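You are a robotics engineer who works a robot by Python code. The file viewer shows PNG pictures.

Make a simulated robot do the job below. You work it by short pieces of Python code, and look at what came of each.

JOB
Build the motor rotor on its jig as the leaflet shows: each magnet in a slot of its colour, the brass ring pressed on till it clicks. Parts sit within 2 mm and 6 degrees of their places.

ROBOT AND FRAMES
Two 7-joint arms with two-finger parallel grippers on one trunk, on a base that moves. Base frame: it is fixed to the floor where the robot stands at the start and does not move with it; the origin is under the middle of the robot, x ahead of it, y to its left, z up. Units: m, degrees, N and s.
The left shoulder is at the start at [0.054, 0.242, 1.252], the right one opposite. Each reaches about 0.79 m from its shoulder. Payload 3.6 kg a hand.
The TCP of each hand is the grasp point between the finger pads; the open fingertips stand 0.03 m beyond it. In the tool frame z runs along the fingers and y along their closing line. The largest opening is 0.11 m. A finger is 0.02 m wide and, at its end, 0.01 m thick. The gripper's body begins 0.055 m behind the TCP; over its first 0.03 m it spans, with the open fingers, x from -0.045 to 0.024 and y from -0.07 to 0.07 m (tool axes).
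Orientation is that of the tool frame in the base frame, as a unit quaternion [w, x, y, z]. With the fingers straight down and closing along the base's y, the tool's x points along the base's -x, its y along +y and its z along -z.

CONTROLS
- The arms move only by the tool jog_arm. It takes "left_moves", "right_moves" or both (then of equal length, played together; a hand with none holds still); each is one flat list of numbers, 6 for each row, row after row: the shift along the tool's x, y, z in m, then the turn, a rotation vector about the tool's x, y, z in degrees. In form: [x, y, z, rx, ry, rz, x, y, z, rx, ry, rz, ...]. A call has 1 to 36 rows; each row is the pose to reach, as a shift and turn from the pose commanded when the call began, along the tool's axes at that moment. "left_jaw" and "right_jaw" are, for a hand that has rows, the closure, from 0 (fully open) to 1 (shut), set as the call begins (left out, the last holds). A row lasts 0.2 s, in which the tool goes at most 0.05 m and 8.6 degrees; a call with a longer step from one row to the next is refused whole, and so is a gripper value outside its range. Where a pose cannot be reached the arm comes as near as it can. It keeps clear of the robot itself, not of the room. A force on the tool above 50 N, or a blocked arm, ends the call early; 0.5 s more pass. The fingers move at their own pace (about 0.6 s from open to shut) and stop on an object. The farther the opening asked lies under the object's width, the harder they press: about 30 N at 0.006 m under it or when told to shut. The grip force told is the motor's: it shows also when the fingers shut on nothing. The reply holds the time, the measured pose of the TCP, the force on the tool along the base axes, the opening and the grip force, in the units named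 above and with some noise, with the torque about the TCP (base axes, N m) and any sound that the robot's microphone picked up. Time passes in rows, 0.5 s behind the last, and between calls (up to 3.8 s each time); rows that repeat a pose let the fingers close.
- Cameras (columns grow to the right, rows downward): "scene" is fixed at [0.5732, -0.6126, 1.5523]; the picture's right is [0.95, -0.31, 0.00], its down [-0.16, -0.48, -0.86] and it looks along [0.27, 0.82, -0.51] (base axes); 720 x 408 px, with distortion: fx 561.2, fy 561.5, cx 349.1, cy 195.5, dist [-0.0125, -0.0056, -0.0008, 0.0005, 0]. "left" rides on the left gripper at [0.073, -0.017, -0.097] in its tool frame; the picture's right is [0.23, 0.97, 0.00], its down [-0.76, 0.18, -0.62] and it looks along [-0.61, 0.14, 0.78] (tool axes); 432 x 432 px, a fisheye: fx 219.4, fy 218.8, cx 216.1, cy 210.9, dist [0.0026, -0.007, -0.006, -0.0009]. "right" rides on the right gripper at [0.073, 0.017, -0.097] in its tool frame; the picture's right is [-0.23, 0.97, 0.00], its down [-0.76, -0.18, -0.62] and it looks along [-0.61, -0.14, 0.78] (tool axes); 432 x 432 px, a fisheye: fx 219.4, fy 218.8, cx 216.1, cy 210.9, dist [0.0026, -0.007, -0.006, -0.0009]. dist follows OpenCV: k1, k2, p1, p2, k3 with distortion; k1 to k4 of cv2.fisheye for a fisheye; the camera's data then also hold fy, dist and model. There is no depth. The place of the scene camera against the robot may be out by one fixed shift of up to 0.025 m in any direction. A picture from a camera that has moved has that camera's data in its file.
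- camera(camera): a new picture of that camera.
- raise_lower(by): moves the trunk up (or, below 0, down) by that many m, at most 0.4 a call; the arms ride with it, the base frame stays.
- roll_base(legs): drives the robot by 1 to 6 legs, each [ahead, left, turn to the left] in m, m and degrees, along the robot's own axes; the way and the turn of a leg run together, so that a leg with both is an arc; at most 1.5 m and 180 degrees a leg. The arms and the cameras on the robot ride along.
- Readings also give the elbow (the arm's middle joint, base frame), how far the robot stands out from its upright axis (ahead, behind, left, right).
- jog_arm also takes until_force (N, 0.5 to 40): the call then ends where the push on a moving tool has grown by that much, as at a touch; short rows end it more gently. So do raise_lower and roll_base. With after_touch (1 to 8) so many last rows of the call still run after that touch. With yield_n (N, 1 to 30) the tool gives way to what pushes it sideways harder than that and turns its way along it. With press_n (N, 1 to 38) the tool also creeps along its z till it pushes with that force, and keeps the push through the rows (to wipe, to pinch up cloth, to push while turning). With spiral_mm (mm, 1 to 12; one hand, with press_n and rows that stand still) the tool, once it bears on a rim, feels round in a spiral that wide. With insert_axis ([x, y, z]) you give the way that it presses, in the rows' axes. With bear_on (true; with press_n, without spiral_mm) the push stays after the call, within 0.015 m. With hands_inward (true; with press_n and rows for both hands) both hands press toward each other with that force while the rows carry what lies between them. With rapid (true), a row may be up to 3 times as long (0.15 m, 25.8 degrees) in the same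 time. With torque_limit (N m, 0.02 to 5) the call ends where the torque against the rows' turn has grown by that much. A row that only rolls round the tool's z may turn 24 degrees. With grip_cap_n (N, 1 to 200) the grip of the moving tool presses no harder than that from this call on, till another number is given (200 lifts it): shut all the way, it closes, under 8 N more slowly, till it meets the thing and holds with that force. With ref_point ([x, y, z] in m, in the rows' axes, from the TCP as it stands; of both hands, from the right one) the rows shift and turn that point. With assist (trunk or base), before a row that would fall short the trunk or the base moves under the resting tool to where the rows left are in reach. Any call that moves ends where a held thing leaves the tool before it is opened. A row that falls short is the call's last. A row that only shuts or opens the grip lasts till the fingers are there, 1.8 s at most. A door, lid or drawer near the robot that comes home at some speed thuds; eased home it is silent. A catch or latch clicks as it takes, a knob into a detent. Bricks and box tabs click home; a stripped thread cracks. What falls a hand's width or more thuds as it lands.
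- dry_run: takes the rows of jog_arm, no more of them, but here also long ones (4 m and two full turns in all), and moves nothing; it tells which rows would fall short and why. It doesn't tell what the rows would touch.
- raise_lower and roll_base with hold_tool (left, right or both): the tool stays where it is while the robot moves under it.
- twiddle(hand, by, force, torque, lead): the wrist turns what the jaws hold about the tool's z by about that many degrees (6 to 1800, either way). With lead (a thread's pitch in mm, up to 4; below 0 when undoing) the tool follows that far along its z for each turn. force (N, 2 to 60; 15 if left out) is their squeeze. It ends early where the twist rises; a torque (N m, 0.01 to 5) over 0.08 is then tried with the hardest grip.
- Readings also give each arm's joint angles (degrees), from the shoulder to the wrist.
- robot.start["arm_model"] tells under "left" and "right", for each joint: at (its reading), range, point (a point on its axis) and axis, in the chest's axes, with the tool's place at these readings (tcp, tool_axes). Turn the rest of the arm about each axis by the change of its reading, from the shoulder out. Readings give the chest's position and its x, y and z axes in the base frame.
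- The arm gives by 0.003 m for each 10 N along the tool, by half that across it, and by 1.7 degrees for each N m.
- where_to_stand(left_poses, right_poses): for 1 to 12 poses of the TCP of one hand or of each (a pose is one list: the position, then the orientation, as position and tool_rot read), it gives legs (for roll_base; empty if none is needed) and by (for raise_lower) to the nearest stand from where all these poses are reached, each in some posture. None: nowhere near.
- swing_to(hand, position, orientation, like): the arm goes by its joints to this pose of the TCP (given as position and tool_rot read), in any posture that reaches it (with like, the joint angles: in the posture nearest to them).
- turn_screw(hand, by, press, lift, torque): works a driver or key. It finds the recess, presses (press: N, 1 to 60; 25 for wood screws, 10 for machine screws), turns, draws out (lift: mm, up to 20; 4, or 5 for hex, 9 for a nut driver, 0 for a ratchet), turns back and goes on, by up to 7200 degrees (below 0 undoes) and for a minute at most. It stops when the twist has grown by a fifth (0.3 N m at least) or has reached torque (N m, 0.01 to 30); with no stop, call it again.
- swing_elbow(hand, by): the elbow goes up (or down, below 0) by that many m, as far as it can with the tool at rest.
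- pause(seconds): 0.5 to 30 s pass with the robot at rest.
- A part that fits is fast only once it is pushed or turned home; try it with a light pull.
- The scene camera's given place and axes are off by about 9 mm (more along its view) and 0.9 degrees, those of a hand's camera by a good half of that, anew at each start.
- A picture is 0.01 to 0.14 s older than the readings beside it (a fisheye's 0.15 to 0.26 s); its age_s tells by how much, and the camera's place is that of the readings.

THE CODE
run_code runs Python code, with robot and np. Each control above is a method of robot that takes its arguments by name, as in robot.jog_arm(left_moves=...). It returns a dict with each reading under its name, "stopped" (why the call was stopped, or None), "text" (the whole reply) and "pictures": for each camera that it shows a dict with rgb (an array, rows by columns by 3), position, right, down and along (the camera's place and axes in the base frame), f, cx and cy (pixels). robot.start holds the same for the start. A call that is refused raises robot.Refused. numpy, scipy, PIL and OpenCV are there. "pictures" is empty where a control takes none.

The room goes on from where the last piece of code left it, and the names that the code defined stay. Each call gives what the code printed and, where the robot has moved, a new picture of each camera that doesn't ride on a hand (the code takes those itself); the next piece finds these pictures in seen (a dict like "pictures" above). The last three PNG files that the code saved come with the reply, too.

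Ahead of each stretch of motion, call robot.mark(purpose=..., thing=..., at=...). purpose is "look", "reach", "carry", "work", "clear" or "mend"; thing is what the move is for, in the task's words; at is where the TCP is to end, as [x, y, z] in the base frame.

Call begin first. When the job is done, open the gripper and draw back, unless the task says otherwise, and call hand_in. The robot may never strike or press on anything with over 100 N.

Request:
begin()

```text
The code runs in /workdir/runs/start0.
clock: 0.0
left_position: [0.3861, 0.6047, 1.0482]
left_tool_rot: [0.0, -0.17, 0.985, 0.001]
left_ft_force: [0.1, 0.8, 0.3]
left_torque: [0.0, -0.04, -0.01]
left_opening: 0.11
left_grasp_force: 0.2
left_joint angles: [33.8, 82.5, -22.8, 81.9, 121.4, -116.3, 53.2]
left_elbow: [0.1008, 0.5511, 1.2191]
right_position: [0.4653, -0.2414, 1.071]
right_tool_rot: [-0.001, 0.0, 1.0, 0.001]
right_ft_force: [-0.1, 0.2, 0.0]
right_torque: [-0.02, 0.01, -0.05]
right_opening: 0.1099
right_grasp_force: 0.1
right_joint angles: [94.7, 50.0, -87.3, 105.3, -126.8, 112.7, -161.6]
right_elbow: [0.2747, -0.4625, 1.2498]
trunk travel left (down, up): [-0.367, 0.396]
robot x, y, heading: [-0.0004, 0.0015, 0.1]
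stands out: [0.52, 0.323, 0.674, 0.528]
chest position: [0.0329, -0.0007, 1.2527]
chest axes: [[0.9955, 0.0, -0.0947], [0.0, 1.0, -0.0001], [0.0947, 0.0001, 0.9955]]
at 0 s; pictures: scene
```

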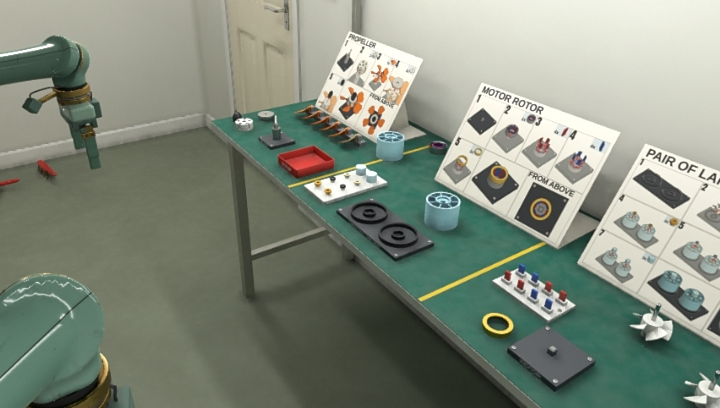

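```python
from PIL import Image
import json
print({k:v for k,v in robot.start.items() if k not in('pictures','text')})
def save(a,n,s=1,box=None):
    im=Image.fromarray(np.asarray(a).astype(np.uint8))
    if box: im=im.crop(box)
    if s!=1: im=im.resize((int(im.width*s),int(im.height*s)),Image.LANCZOS)
    im.save(n)
p=robot.start['pictures']['scene']
print({k:v for k,v in p.items() if k!='rgb'})
save(p['rgb'],'a.png',5,(425,70,635,260))
save(p['rgb'],'b.png',5,(460,240,720,408))
save(p['rgb'],'c.png',4,(200,80,480,280))
```

```text
{'stopped': None, 'clock': 0.0, 'left_position': [0.3861, 0.6047, 1.0482], 'left_tool_rot': [0.0, -0.17, 0.985, 0.001], 'left_ft_force': [0.1, 0.8, 0.3], 'left_torque': [0.0, -0.04, -0.01], 'left_opening': 0.11, 'left_grasp_force': 0.2, 'left_joint angles': [33.8, 82.5, -22.8, 81.9, 121.4, -116.3, 53.2], 'left_elbow': [0.1008, 0.5511, 1.2191], 'right_position': [0.4653, -0.2414, 1.071], 'right_tool_rot': [-0.001, 0.0, 1.0, 0.001], 'right_ft_force': [-0.1, 0.2, 0.0], 'right_torque': [-0.02, 0.01, -0.05], 'right_opening': 0.1099, 'right_grasp_force': 0.1, 'right_joint angles': [94.7, 50.0, -87.3, 105.3, -126.8, 112.7, -161.6], 'right_elbow': [0.2747, -0.4625, 1.2498], 'trunk travel left (down, up)': [-0.367, 0.396], 'robot x, y, heading': [-0.0004, 0.0015, 0.1], 'stands out': [0.52, 0.323, 0.674, 0.528], 'chest position': [0.0329, -0.0007, 1.2527], 'chest axes': [[0.9955, 0.0, -0.0947], [0.0, 1.0, -0.0001], [0.0947, 0.0001, 0.9955]], 'arm_model': {'left': {'at': [33.84, 82.5, -22.85, 81.86, 121.36, -116.29, 53.21], 'range': [[-66.0, 170.0], [-23.0, 147.0], [-147.0, 147.0], [2.0, 144.0], [-164.0, 164.0], [-164.0, 164.0], [-172.0, 172.0]], 'point': [[0.0194, 0.1735, 0.0002], [0.0194, 0.2416, 0.0003], [0.0262, 0.3344, -0.0099], [0.0707, 0.5494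, -0.0279], [0.1591, 0.5865, -0.0155], [0.351, 0.6042, 0.0191], [0.3563, 0.6043, -0.0357]], 'axis': [[0.0, -1.0, -0.0001], [0.8303, -0.0001, 0.5573], [-0.0727, -0.9915, 0.1083], [0.1867, -0.1202, -0.975], [-0.9801, -0.0902, -0.1766], [-0.5251, -0.722, 0.4506], [-0.0956, -0.002, 0.9954]], 'slides': [False, False, False, False, False, False, False], 'tcp': [0.3692, 0.6046, -0.1701], 'tool_axes': [[-0.9378, -0.3351, -0.0907], [-0.3338, 0.9422, -0.0301], [0.0956, 0.002, -0.9954]]}, 'right': {'at': [94.69, 49.96, -87.26, 105.29, -126.78, 112.73, -161.61], 'range': [[-66.0, 170.0], [-23.0, 147.0], [-147.0, 147.0], [2.0, 144.0], [-164.0, 164.0], [-164.0, 164.0], [-172.0, 172.0]], 'point': [[0.0194, -0.1738, 0.0002], [0.0194, -0.2419, 0.0002], [0.0795, -0.3135, 0.0051], [0.2416, -0.462, 0.0199], [0.3173, -0.4028, 0.0308], [0.4274, -0.2419, 0.049], [0.4326, -0.2419, -0.0058]], 'axis': [[0.0, -1.0, -0.0001], [0.0822, 0.0001, -0.9966], [0.6412, -0.7656, 0.0528], [-0.1186, -0.0309, 0.9925], [0.5622, 0.8217, 0.0928], [-0.2249, 0.8217, -0.5237], [0.0941, -0.0001, -0.9956]], 'slides': [False, False, False, False, False, False, False], 'tcp': [0.4453, -0.2419, -0.1402], 'tool_axes': [[-0.9956, 0.0001, -0.0941], [0.0001, 1.0, -0.0001], [0.0941, -0.0001, -0.9956]]}}}
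{'position': array([ 0.5732, -0.6126,  1.5523]), 'right': array([ 0.9505, -0.3108,  0.    ]), 'down': array([-0.1578, -0.4825, -0.8616]), 'along': array([ 0.2677,  0.8189, -0.5076]), 'f': 561.2, 'cx': 349.1, 'cy': 195.5, 'fy': 561.5, 'dist': array([-0.0125, -0.0056, -0.0008,  0.0005,  0.    ]), 'model': 'radial', 'age_s': 0.096}
at 0 s; pictures: a.png, b.png, c.png
```

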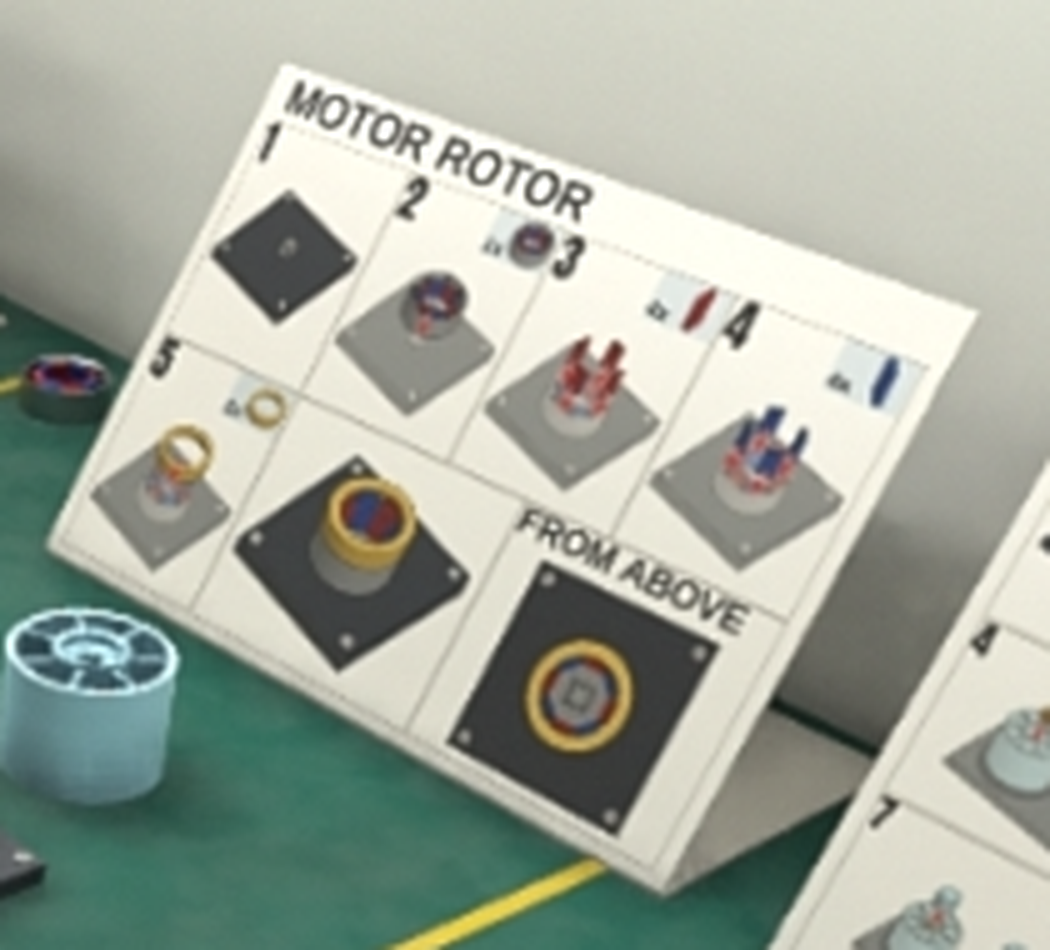

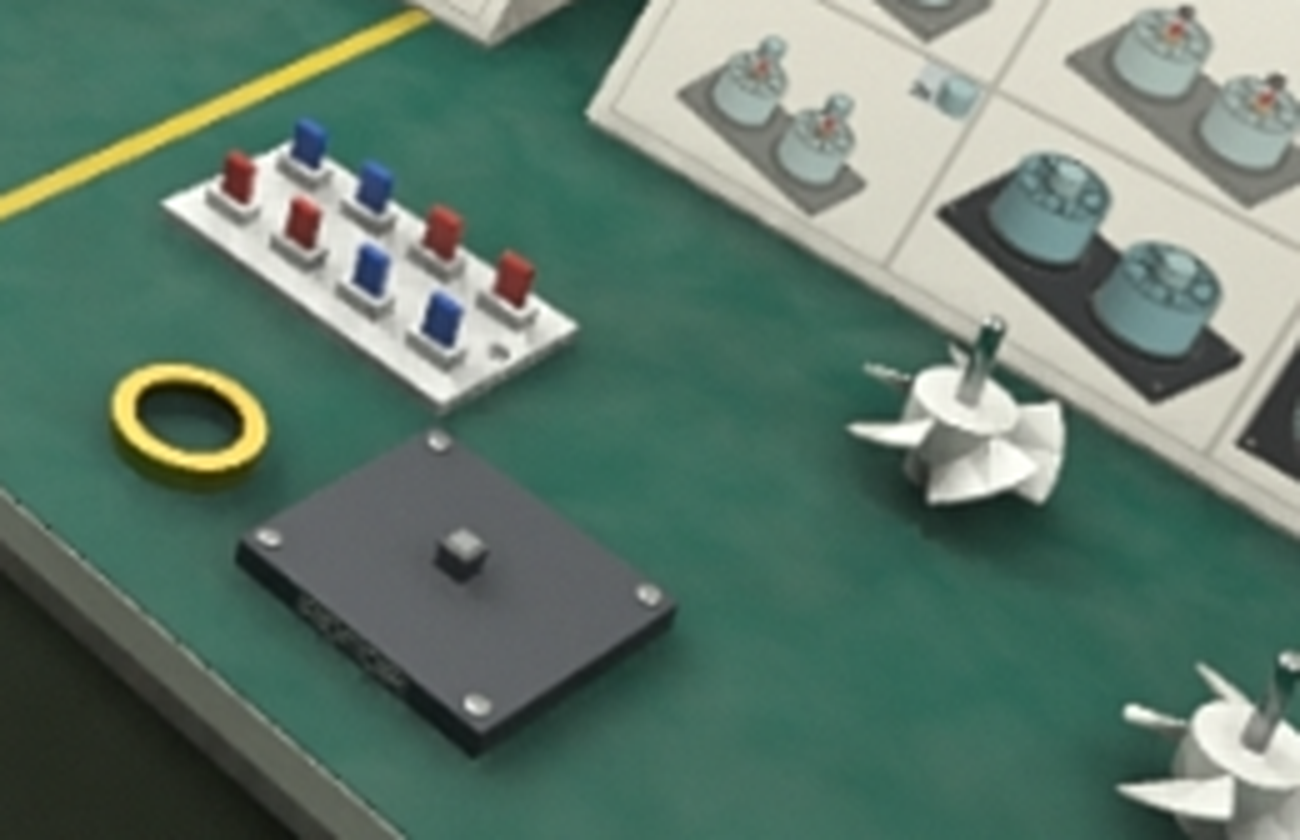

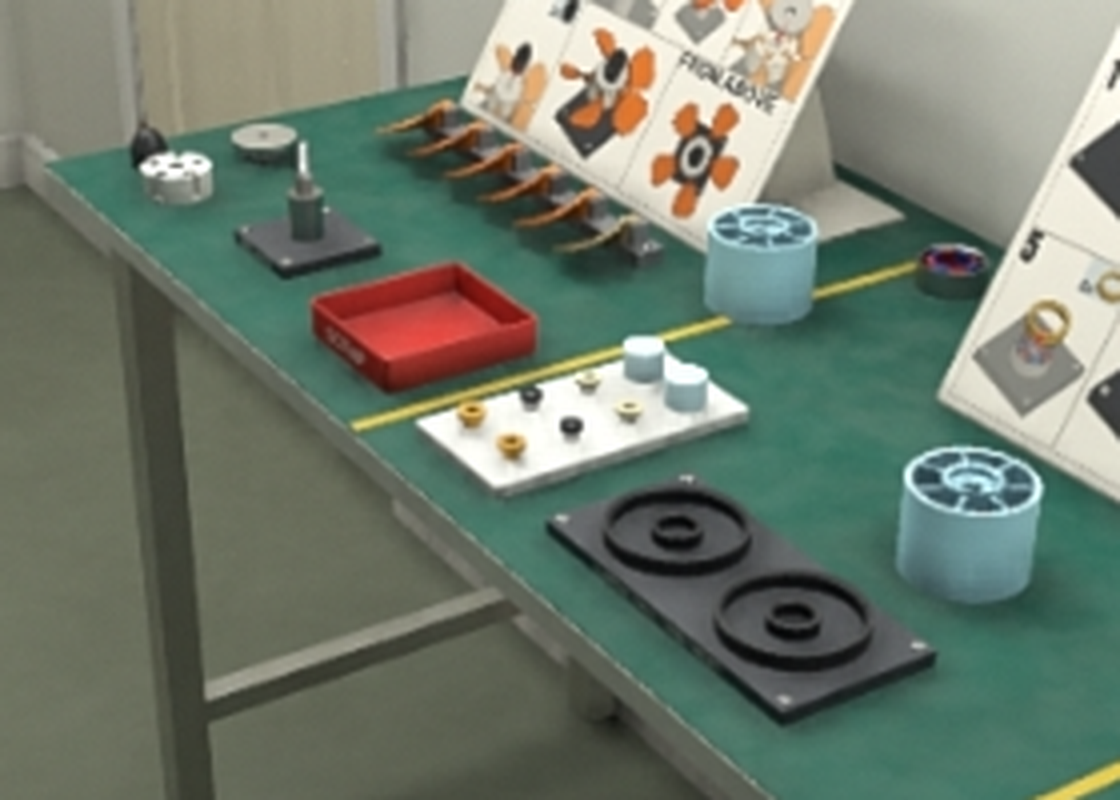

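```python
L=robot.camera(camera='left'); R=robot.camera(camera='right')
print(L['text'])
pl=L['pictures']['left'];pr=R['pictures']['right']
for p in (pl,pr): print({k:v for k,v in p.items() if k!='rgb'})
save(pl['rgb'],'a.png',2.5);save(pr['rgb'],'b.png',2.5)
ims=[robot.camera(camera='scene')['pictures']['scene'] for i in range(8)]
S0=dict(ims[0]); S0['rgb']=np.mean([i['rgb'] for i in ims],0)
save(S0['rgb'],'c.png',2.5)
print(robot.camera(camera='scene')['text'])
```

```text
taken
{'position': array([0.3234, 0.5629, 1.1451]), 'right': array([-5.399e-01,  8.417e-01,  7.000e-04]), 'down': array([0.6577, 0.4215, 0.6243]), 'along': array([ 0.5252,  0.3376, -0.7812]), 'f': 219.4, 'cx': 216.1, 'cy': 210.9, 'fy': 218.8, 'dist': array([ 0.0026, -0.007 , -0.006 , -0.0009]), 'model': 'fisheye', 'age_s': 0.195}
{'position': array([ 0.391 , -0.2227,  1.1697]), 'right': array([2.287e-01, 9.735e-01, 3.000e-04]), 'down': array([ 0.7614, -0.1792,  0.623 ]), 'along': array([ 0.6066, -0.1422, -0.7822]), 'f': 219.4, 'cx': 216.1, 'cy': 210.9, 'fy': 218.8, 'dist': array([ 0.0026, -0.007 , -0.006 , -0.0009]), 'model': 'fisheye', 'age_s': 0.221}
taken
at 0 s; pictures: a.png, b.png, c.png
```

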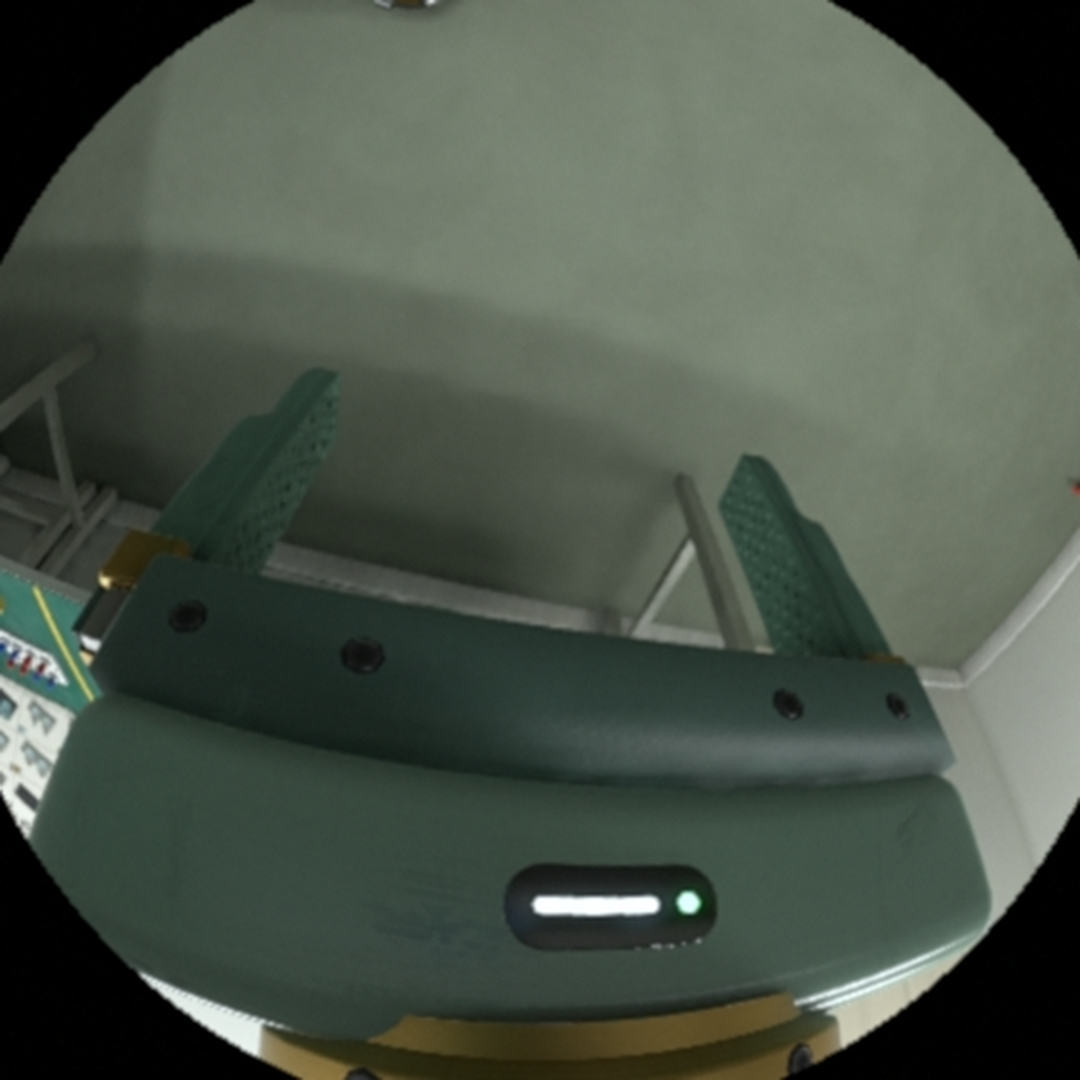

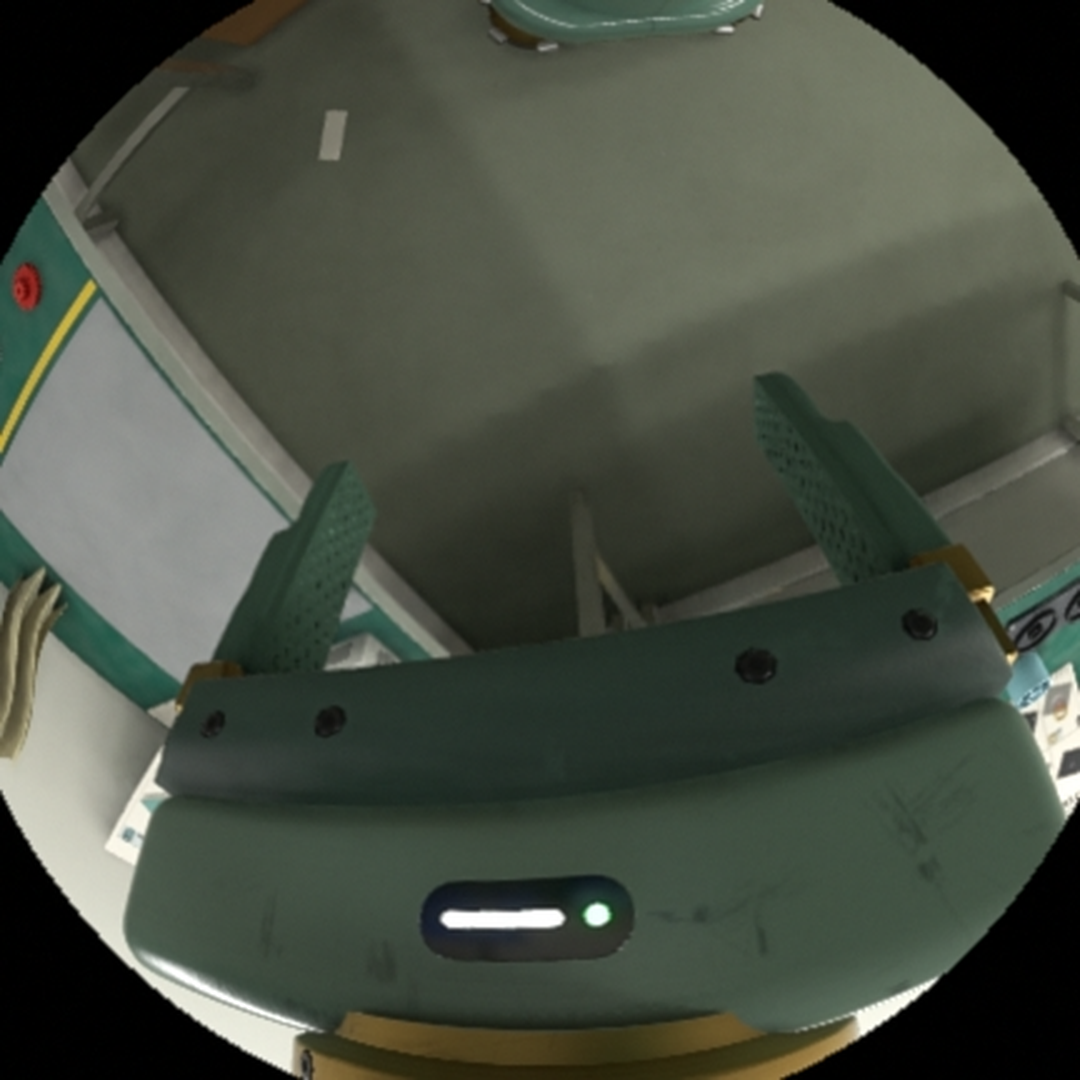

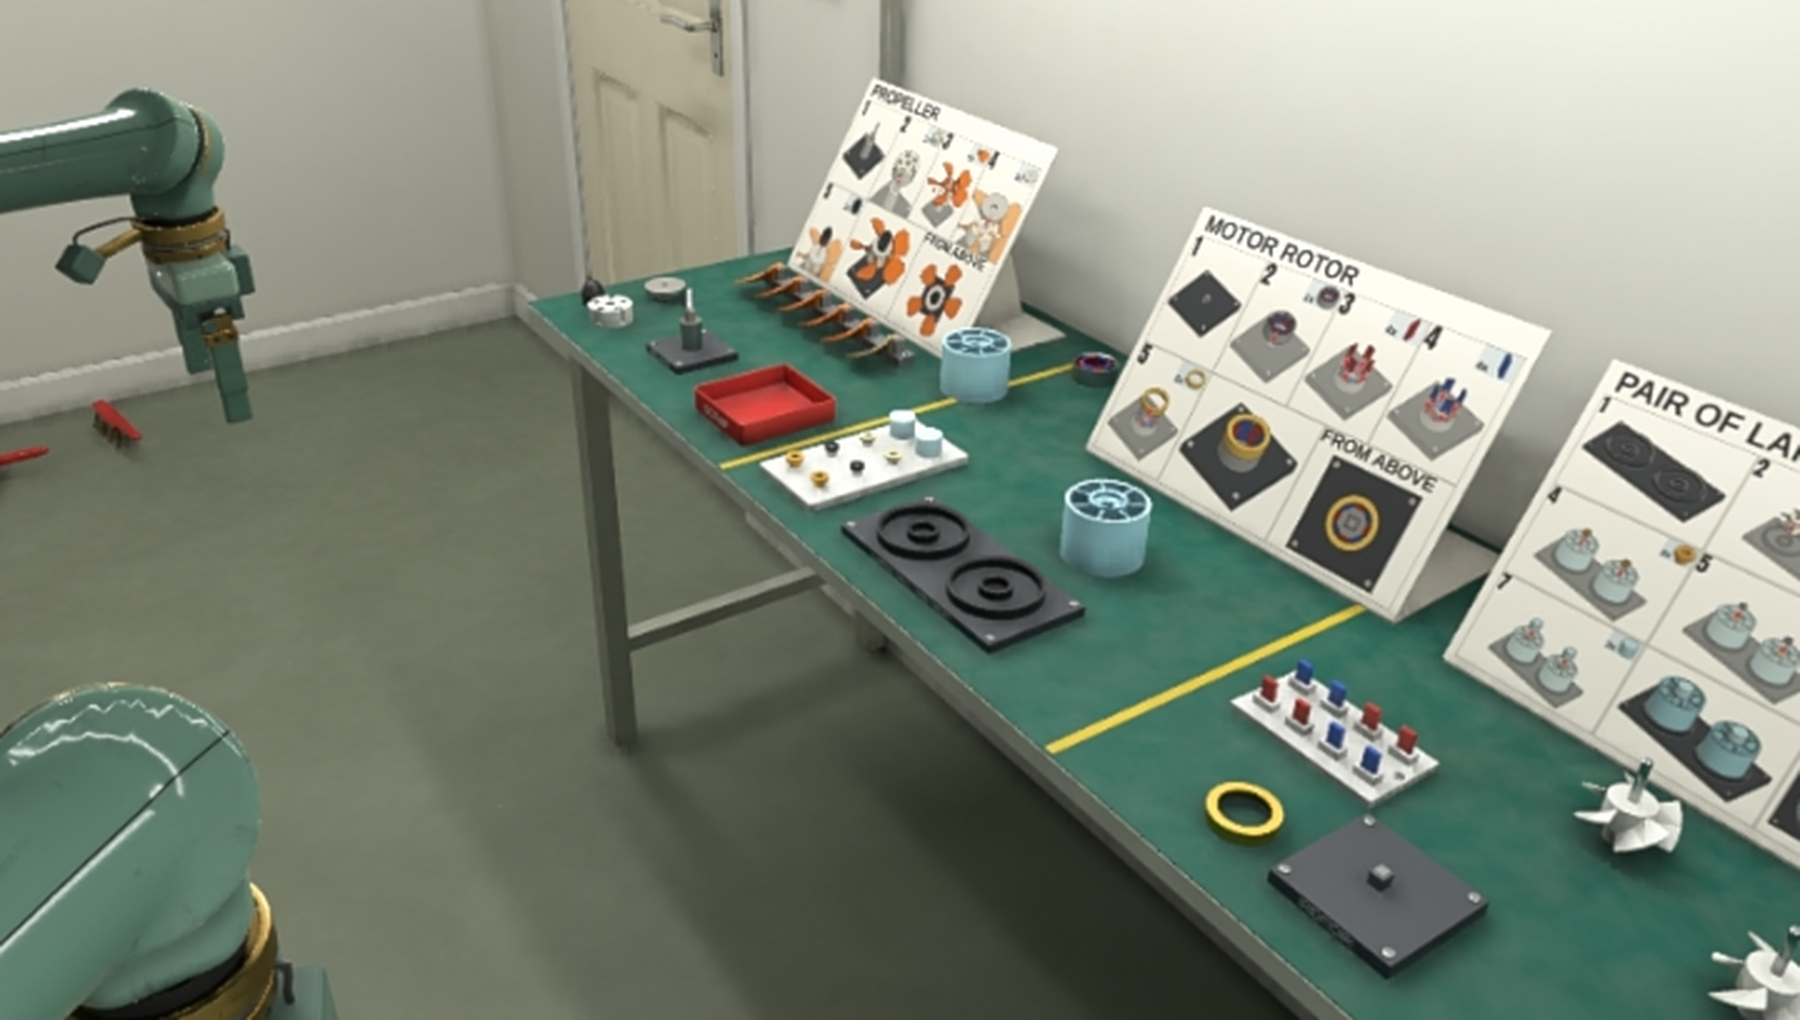

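```python
import cv2
from scipy.spatial.transform import Rotation as Rot
from scipy.optimize import least_squares
np.set_printoptions(precision=4,suppress=True,linewidth=150)
def camR(p):
    M=np.array([p['right'],p['down'],p['along']]).T
    u,s,v=np.linalg.svd(M); return u@v
def ray(p,uv):
    uv=np.array(uv,float).reshape(-1,1,2)
    K=np.array([[p['f'],0,p['cx']],[0,p['fy'],p['cy']],[0,0,1.]])
    if p['model']=='fisheye':
        x=(uv[:,0,0]-p['cx'])/p['f'];y=(uv[:,0,1]-p['cy'])/p['fy']
        td=np.hypot(x,y);t=td.copy();k=p['dist']
        for i in range(30):
            t=t-(t*(1+k[0]*t**2+k[1]*t**4+k[2]*t**6+k[3]*t**8)-td)/(1+3*k[0]*t**2+5*k[1]*t**4+7*k[2]*t**6+9*k[3]*t**8)
        s=np.sin(t)/np.maximum(td,1e-9)
        d=np.stack([x*s,y*s,np.cos(t)],1)
    else:
        n=cv2.undistortPoints(uv,K,np.array(p['dist'])).reshape(-1,2)
        d=np.c_[n,np.ones(len(n))];d/=np.linalg.norm(d,axis=1)[:,None]
    return d@camR(p).T
def proj(p,X):
    X=np.array(X,float).reshape(-1,3)
    c=(X-np.array(p['position']))@camR(p);k=p['dist']
    if p['model']=='fisheye':
        r=np.hypot(c[:,0],c[:,1]);t=np.arctan2(r,c[:,2])
        td=t*(1+k[0]*t**2+k[1]*t**4+k[2]*t**6+k[3]*t**8)
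        s=td/np.maximum(r,1e-9)
        return np.stack([p['cx']+p['f']*c[:,0]*s,p['cy']+p['fy']*c[:,1]*s],1)
    x=c[:,0]/c[:,2];y=c[:,1]/c[:,2];r2=x*x+y*y
    f=1+k[0]*r2+k[1]*r2**2+k[4]*r2**3
    xd=x*f+2*k[2]*x*y+k[3]*(r2+2*x*x);yd=y*f+k[2]*(r2+2*y*y)+2*k[3]*x*y
    return np.stack([p['cx']+p['f']*xd,p['cy']+p['fy']*yd],1)
def onz(p,uv,z):
    d=ray(p,uv);o=np.array(p['position']);return o+d*((z-o[2])/d[:,2])[:,None]
def tri(obs):
    A=np.zeros((3,3));b=np.zeros(3)
    for p,uv in obs:
        d=ray(p,uv)[0];M=np.eye(3)-np.outer(d,d);A+=M;b+=M@np.array(p['position'])
    X=np.linalg.solve(A,b)
    return X,[ (proj(p,X)[0]-uv).round(1) for p,uv in obs]
def px(x,y,s,o=(0,0)): return np.array([(x+.5)/s-.5+o[0],(y+.5)/s-.5+o[1]])
print('yellow end',tri([(S0,px(1050,750,2.5)),(pl,px(36,588,2.5))]))
print('leg foot',onz(S0,px(622,742,2.5),0),onz(pl,px(682,478,2.5),0))
for z in (0.75,0.8,0.85,0.9):
    print(z)
    for n,uv in dict(edge0=(530,301),edge1=(720,470),edge2=(1047,753),edge3=(1350,1018),jig=(1380,890),ring=(1244,815),core=(1095,378),rack=(1335,735),back=(1060,325),back2=(1490,548),lf=(1087,450),lf2=(1395,622)).items():
        print('  ',n,onz(S0,px(*uv,2.5),z))
```

```text
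yellow end (array([0.9963, 0.1919, 0.791 ]), [array([ 3. , -6.9]), array([ 0.1, -4.6])])
leg foot [[0.734  1.2323 0.    ]] [[0.7615 1.2721 0.    ]]
0.75
   edge0 [[0.6878 1.3528 0.75  ]]
   edge1 [[0.8417 0.7788 0.75  ]]
   edge2 [[0.9994 0.214  0.75  ]]
   edge3 [[ 1.0853 -0.1019  0.75  ]]
   jig [[ 1.1759 -0.0082  0.75  ]]
   ring [[1.12   0.0953 0.75  ]]
   core [[1.3593 0.8637 0.75  ]]
   rack [[1.2471 0.1571 0.75  ]]
   back [[1.3871 1.033  0.75  ]]
   back2 [[1.576  0.3639 0.75  ]]
   lf [[1.265  0.6906 0.75  ]]
   lf2 [[1.3993 0.2828 0.75  ]]
0.8
   edge0 [[0.6806 1.2303 0.8   ]]
   edge1 [[0.825  0.6921 0.8   ]]
   edge2 [[0.9729 0.1625 0.8   ]]
   edge3 [[ 1.0534 -0.1337  0.8   ]]
   jig [[ 1.1383 -0.0459  0.8   ]]
   ring [[1.086  0.0512 0.8   ]]
   core [[1.3103 0.7717 0.8   ]]
   rack [[1.2051 0.1092 0.8   ]]
   back [[1.3364 0.9304 0.8   ]]
   back2 [[1.5135 0.3031 0.8   ]]
   lf [[1.2219 0.6094 0.8   ]]
   lf2 [[1.3478 0.227  0.8   ]]
0.85
   edge0 [[0.6735 1.1078 0.85  ]]
   edge1 [[0.8083 0.6054 0.85  ]]
   edge2 [[0.9463 0.111  0.85  ]]
   edge3 [[ 1.0215 -0.1655  0.85  ]]
   jig [[ 1.1007 -0.0835  0.85  ]]
   ring [[1.0519 0.0071 0.85  ]]
   core [[1.2613 0.6797 0.85  ]]
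   rack [[1.1631 0.0612 0.85  ]]
   back [[1.2857 0.8279 0.85  ]]
   back2 [[1.451  0.2422 0.85  ]]
   lf [[1.1788 0.5282 0.85  ]]
   lf2 [[1.2963 0.1712 0.85  ]]
0.9
   edge0 [[0.6663 0.9853 0.9   ]]
   edge1 [[0.7915 0.5187 0.9   ]]
   edge2 [[0.9198 0.0595 0.9   ]]
   edge3 [[ 0.9896 -0.1974  0.9   ]]
   jig [[ 1.0632 -0.1212  0.9   ]]
   ring [[ 1.0178 -0.037   0.9   ]]
   core [[1.2123 0.5877 0.9   ]]
   rack [[1.1211 0.0132 0.9   ]]
   back [[1.2349 0.7253 0.9   ]]
   back2 [[1.3885 0.1814 0.9   ]]
   lf [[1.1357 0.4469 0.9   ]]
   lf2 [[1.2448 0.1154 0.9   ]]
at 0 s; pictures: none, as the robot has not moved
```

```python
def shot(c,n=4):
    ims=[robot.camera(camera=c)['pictures'][c] for i in range(n)]
    p=dict(ims[-1]); p['rgb']=np.mean([i['rgb'] for i in ims],0)
    for k in ('position','right','down','along'): p[k]=np.mean([i[k] for i in ims],0)
    return p
pl=shot('left');pr=shot('right')
save(pl['rgb'],'a.png',10,(0,200,80,310));save(pr['rgb'],'b.png',10,(352,200,432,310))
for z in (0.75,0.8):
    print(onz(pr,[px(45,195,2.5),px(95,285,2.5),px(280,515,2.5),px(425,655,2.5)],z))
print(onz(pr,[px(182,92,2.5),px(578,495,2.5),px(333,135,2.5),px(545,50,2.5),px(725,32,2.5)],0))
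```

```text
[[ 0.2098 -0.6678  0.75  ]
 [ 0.3352 -0.6403  0.75  ]
 [ 0.6376 -0.5588  0.75  ]
 [ 0.8814 -0.4868  0.75  ]]
[[ 0.2313 -0.6148  0.8   ]
 [ 0.3418 -0.5906  0.8   ]
 [ 0.6082 -0.5187  0.8   ]
 [ 0.823  -0.4553  0.8   ]]
[[-0.0889 -0.9261  0.    ]
 [ 1.2128 -0.3162  0.    ]
 [ 0.2016 -0.6131  0.    ]
 [ 0.1551 -0.1589  0.    ]
 [ 0.1548  0.2079  0.    ]]
at 0 s; pictures: a.png, b.png
```

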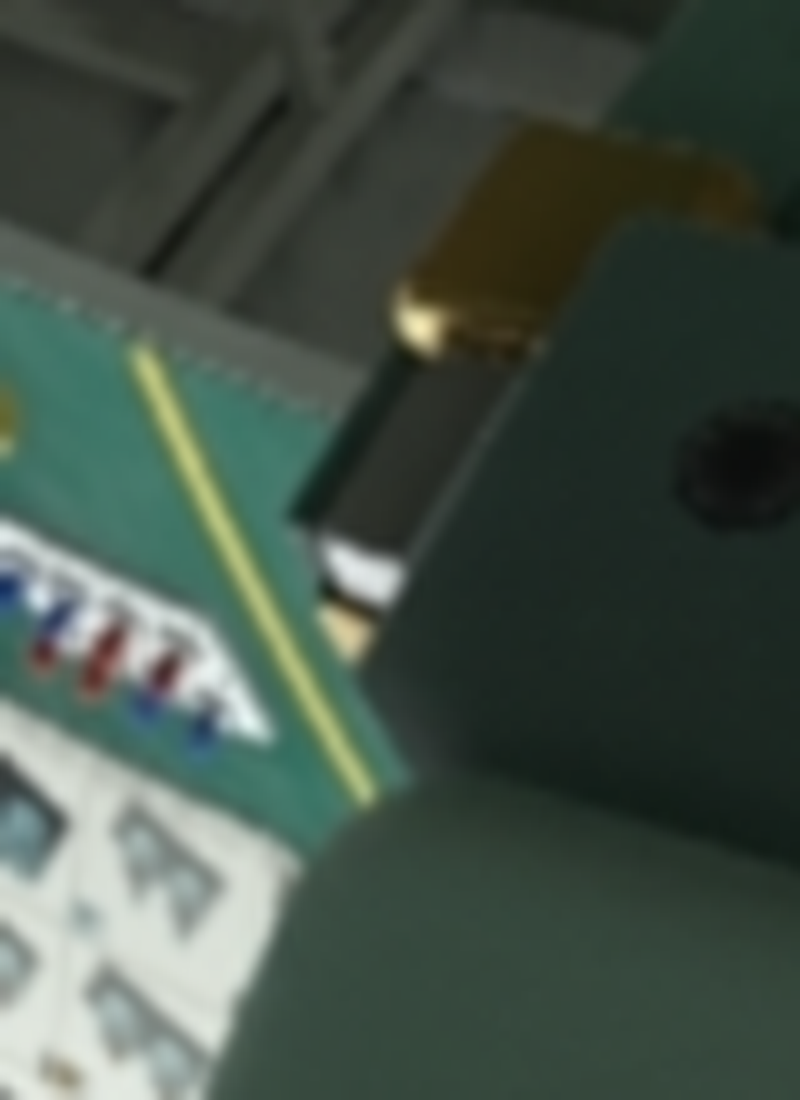

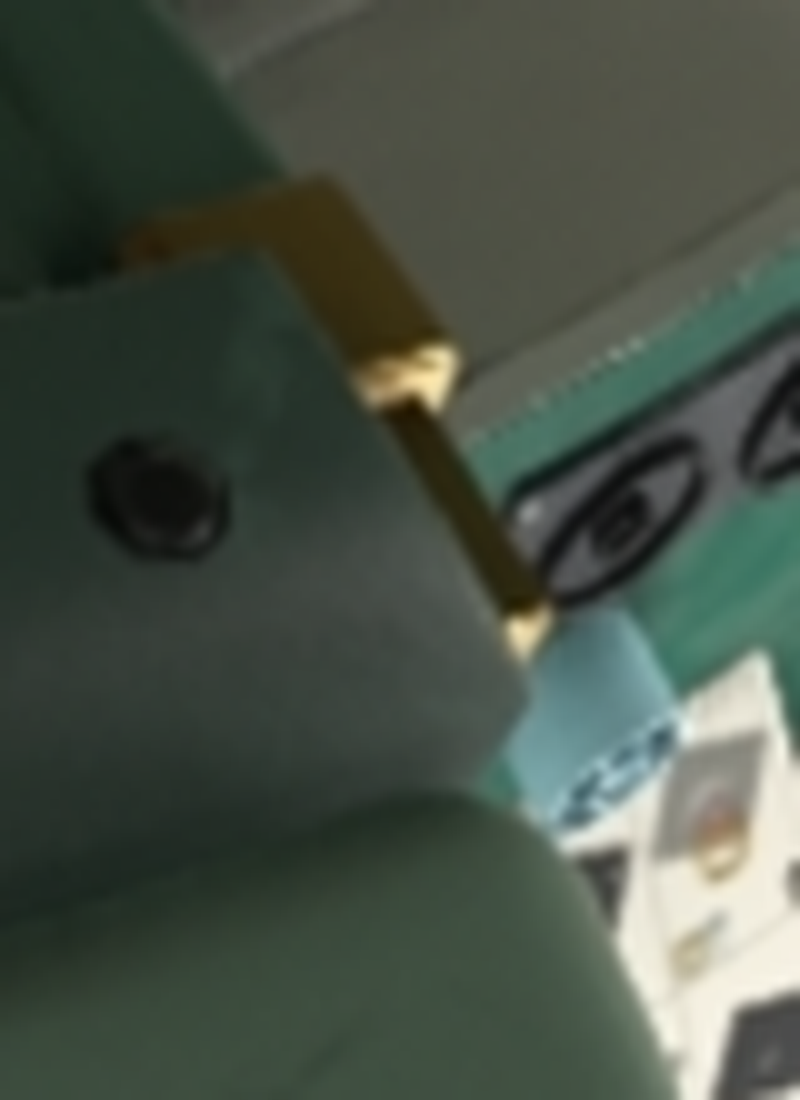

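```python
print(tri([(S0,px(163,203,5,(460,240))),(pl,px(212,620,10,(0,200)))]))
print(tri([(S0,px(1445,660,2.5)),(pl,px(300,860,10,(0,200)))]))
print(tri([(S0,px(785,700,4,(200,80))),(pr,px(528,511,10,(352,200)))]))
print(tri([(S0,px(1087,449,2.5)),(pr,px(763,650,10,(352,200)))]))
print(tri([(S0,px(972,480,4,(200,80))),(pr,px(622,775,10,(352,200)))]))
# check scene cam against the left fingertips
def q2R(q): return Rot.from_quat([q[1],q[2],q[3],q[0]])
def R2q(r): q=r.as_quat(); return [float(q[3]),float(q[0]),float(q[1]),float(q[2])]
st=robot.start
Rl=q2R(st['left_tool_rot']);P=np.array(st['left_position'])
print(proj(S0,P+Rl.apply([[0,-.06,.03],[0,.06,.03]])), px(237,420,2.5), px(200,372,2.5))
save(S0['rgb'],'a.png',8,(10,30,130,180))
save(S0['rgb'],'b.png',10,(370,100,480,190))
```

```text
(array([1.168 , 0.1985, 0.7944]), [array([ 2.3, -6.8]), array([-0. , -3.9])])
(array([1.3954, 0.2058, 0.7872]), [array([ 2.3, -9.3]), array([-0.2, -4.5])])
(array([0.9775, 0.3029, 0.8227]), [array([-1.2, -2.9]), array([-1.6, -0.5])])
(array([1.218 , 0.6137, 0.8091]), [array([-1.7, -3. ]), array([-1.5, -0.3])])
(array([1.1433, 0.4212, 0.8663]), [array([-1.6, -3.2]), array([-1.6, -0.5])])
[[102.2452 160.4744]
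 [ 85.7912 141.2258]] [ 94.5 167.7] [ 79.7 148.5]
at 0 s; pictures: a.png, b.png
```

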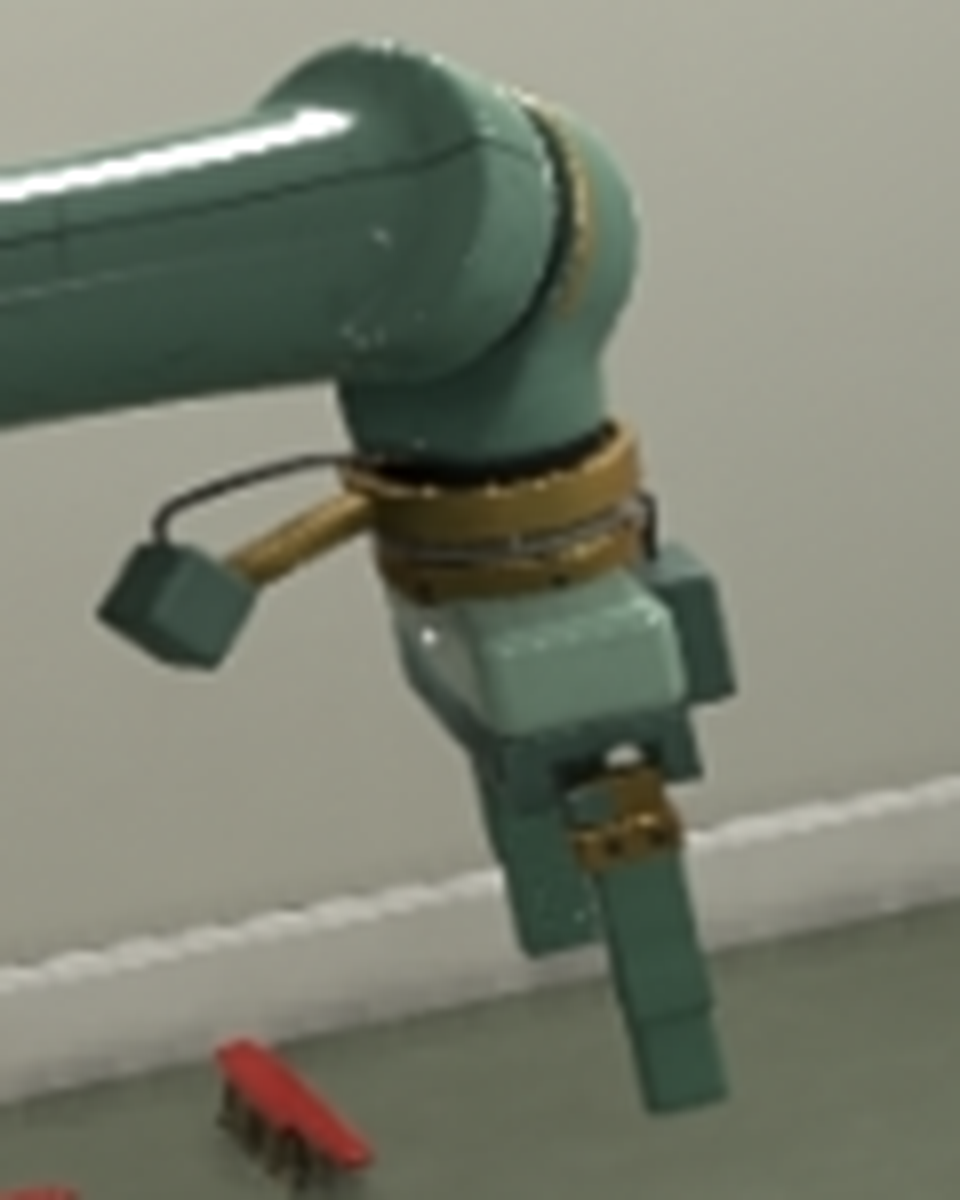

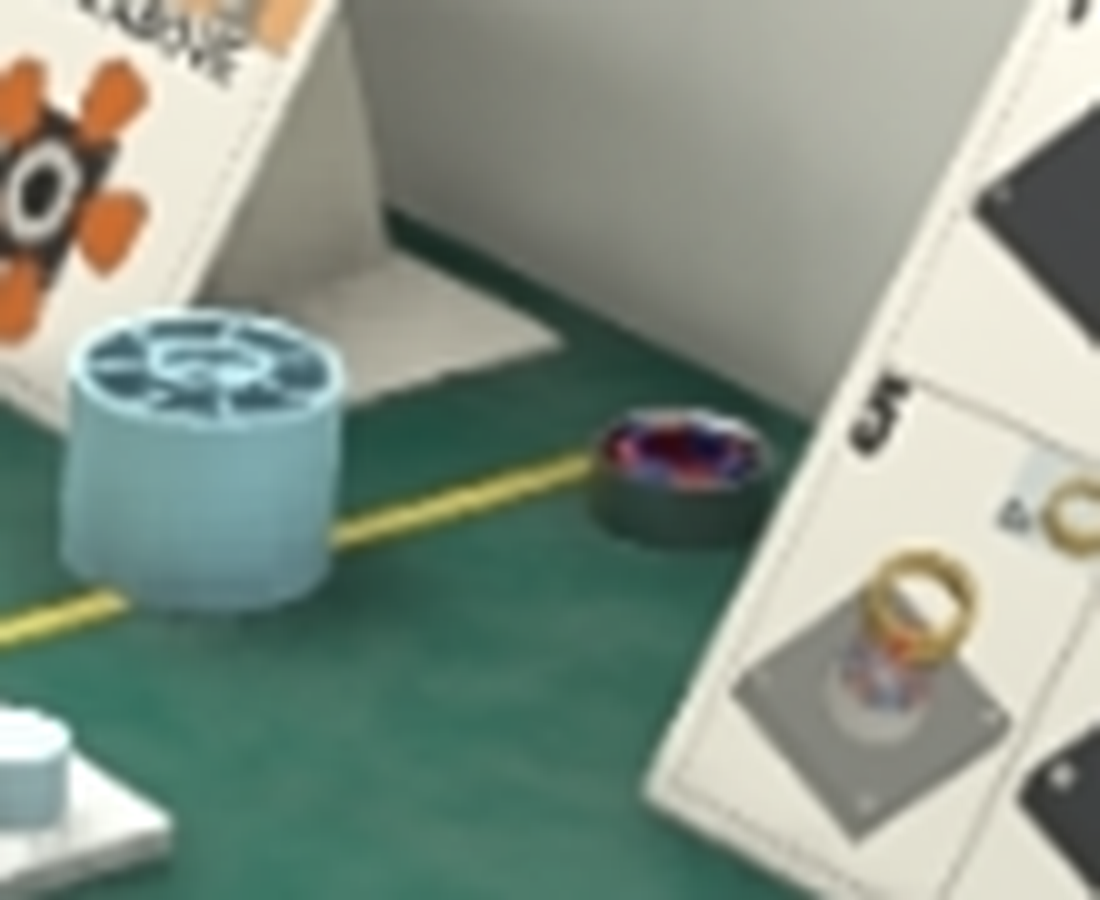

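```python
TH=np.radians(15.3);U=np.array([np.cos(TH),np.sin(TH),0]);V=np.array([-np.sin(TH),np.cos(TH),0]);Z=np.array([0,0,1.])
def uv(X): X=np.array(X); return np.stack([X@U,X@V,X@Z],-1)
def W(u,v,z): return u*U+v*V+z*Z
R0=Rot.from_matrix(np.diag([-1.,1,-1]))
def ori(yaw,tilt=0): return Rot.from_euler('z',yaw,degrees=True)*Rot.from_euler('y',-tilt,degrees=True)*R0
for tilt in (0,15,30,45):
    r=robot.where_to_stand(left_poses=[list(W(1.475,0.39,0.84))+R2q(ori(15.3,tilt)),list(W(1.46,0.39,0.92))+R2q(ori(15.3,tilt))])
    print(tilt,r['text'])
for n,p,z in [('blue1',(975,345),.87),('blue2',(1106,498),.87),('lf_prop',(945,355),.8),('lf_propfoot',(1065,335),.8),('core',(1095,362),.822)]:
    print(n,uv(onz(S0,px(*p,2.5),z)))
for z in (1.0,1.02,1.04,1.06): print(uv(onz(S0,[px(1204,207,2.5),px(1551,331,2.5),px(1057,149,2.5)],z)))
```

```text
0 legs: [[0.825, 0.3, 0.0]]
by: -0.1
15 legs: [[0.75, 0.375, 0.0]]
by: -0.1
30 legs: [[0.675, 0.3, 0.0]]
by: -0.2
45 legs: [[0.675, 0.225, 0.0]]
by: -0.2
blue1 [[1.3089 0.4354 0.87  ]]
blue2 [[1.2041 0.0899 0.87  ]]
lf_prop [[1.3534 0.5529 0.8   ]]
lf_propfoot [[1.5193 0.5166 0.8   ]]
core [[1.4653 0.3988 0.822 ]]
[[ 1.5933  0.3731  1.    ]
 [ 1.6164 -0.0682  1.    ]
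 [ 1.596   0.6452  1.    ]]
[[ 1.5498  0.3327  1.02  ]
 [ 1.572  -0.0926  1.02  ]
 [ 1.5524  0.5949  1.02  ]]
[[ 1.5062  0.2923  1.04  ]
 [ 1.5277 -0.117   1.04  ]
 [ 1.5088  0.5447  1.04  ]]
[[ 1.4627  0.2519  1.06  ]
 [ 1.4833 -0.1414  1.06  ]
 [ 1.4651  0.4944  1.06  ]]
at 0 s; pictures: scene
```

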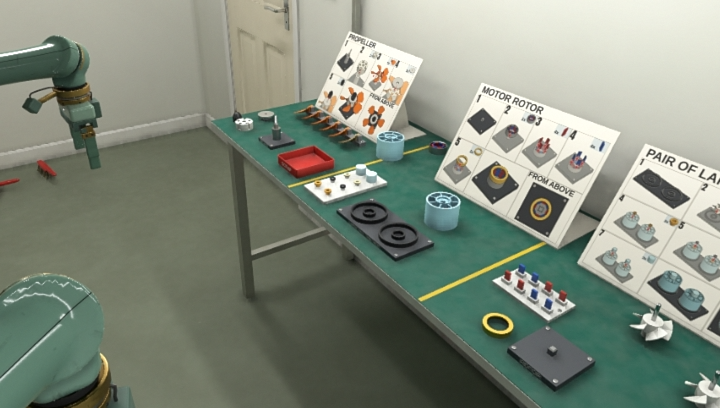

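```python
def leg(dxy,dth,h0):
    d=Rot.from_euler('z',-h0,degrees=True).apply([dxy[0],dxy[1],0])[:2]
    t=np.radians(dth)
    if abs(t)>1e-4:
        M=np.array([[np.sin(t),-(1-np.cos(t))],[1-np.cos(t),np.sin(t)]])/t
        d=np.linalg.solve(M,d)
    return [float(d[0]),float(d[1]),float(dth)]
tgt=W(0.62,0.16,0)
lg=leg(tgt,15.3,0.1);print(lg)
robot.mark(purpose='reach',thing='rotor core',at=[float(x) for x in W(0.62+0.386,0.16+0.605,1.048)])
r=robot.roll_base(legs=[lg]);print(r['text']);last=r
S1=shot('scene');save(S1['rgb'],'a.png',2)
```

```text
[0.5953697078055429, 0.24079031375588703, 15.3]
clock: 7.2
left_position: [0.7702, 1.0026, 1.0487]
left_tool_rot: [0.0, -0.301, 0.954, 0.001]
left_ft_force: [0.1, -0.1, -0.4]
left_torque: [0.01, 0.01, -0.03]
left_opening: 0.11
left_grasp_force: 0.1
left_joint angles: [33.8, 82.5, -22.9, 81.9, 121.4, -116.3, 53.3]
left_elbow: [0.5098, 0.8733, 1.2186]
right_position: [1.0702, 0.2077, 1.0705]
right_tool_rot: [-0.001, -0.134, 0.991, 0.0]
right_ft_force: [-0.3, -0.9, -0.6]
right_torque: [0.0, 0.01, -0.01]
right_opening: 0.1099
right_grasp_force: 0.2
right_joint angles: [94.7, 50.0, -87.3, 105.4, -126.8, 112.7, -161.5]
right_elbow: [0.948, -0.0548, 1.2508]
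trunk travel left (down, up): [-0.367, 0.396]
robot x, y, heading: [0.5571, 0.3179, 15.5]
stands out: [0.519, 0.309, 0.674, 0.528]
chest position: [0.592, 0.3255, 1.2536]
chest axes: [[0.9595, 0.2654, -0.0943], [-0.2665, 0.9638, 0.0001], [0.0909, 0.025, 0.9955]]
at 7 s; pictures: scene, a.png
```

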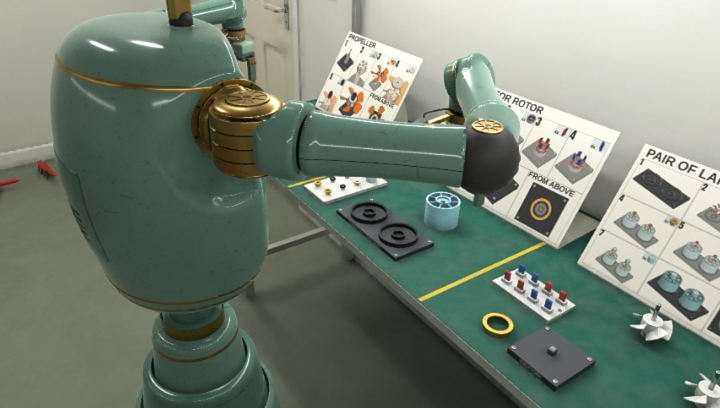

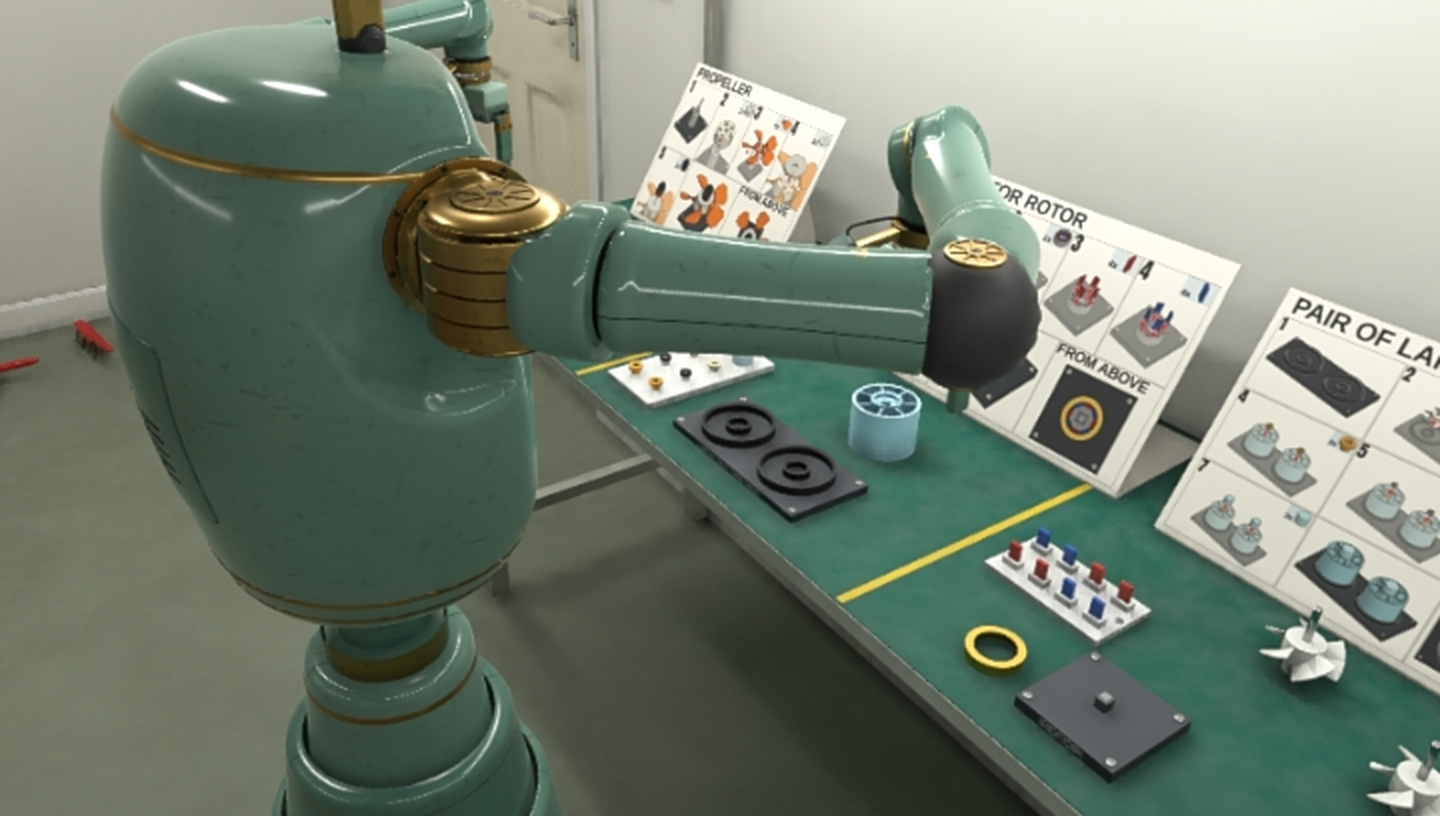

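```python
pl1=shot('left');pr1=shot('right');r1=last
save(pl1['rgb'],'a.png',3);save(pr1['rgb'],'b.png',3)
# trunk silhouette on the robot's mid-plane
def onv(p,uvp,v):
    d=ray(p,uvp);o=np.array(p['position']);return o+d*((v-o@V)/(d@V))[:,None]
print(uv(onv(S1,[px(535,400,2),px(535,500,2),px(505,570,2),px(470,640,2),px(510,720,2),px(555,800,2),px(102,200,2),px(215,540,2),px(305,680,2),px(470,130,2)],0.16)))
print(uv([.5571,.3179,0]))
```

```text
[[0.7882 0.16   0.9698]
 [0.7783 0.16   0.8496]
 [0.7362 0.16   0.7736]
 [0.6871 0.16   0.6979]
 [0.7214 0.16   0.5551]
 [0.7677 0.16   0.3852]
 [0.4545 0.16   1.2531]
 [0.4675 0.16   0.9295]
 [0.5129 0.16   0.7332]
 [0.7492 0.16   1.2548]]
[0.6212 0.1596 0.    ]
at 7 s; pictures: a.png, b.png
```

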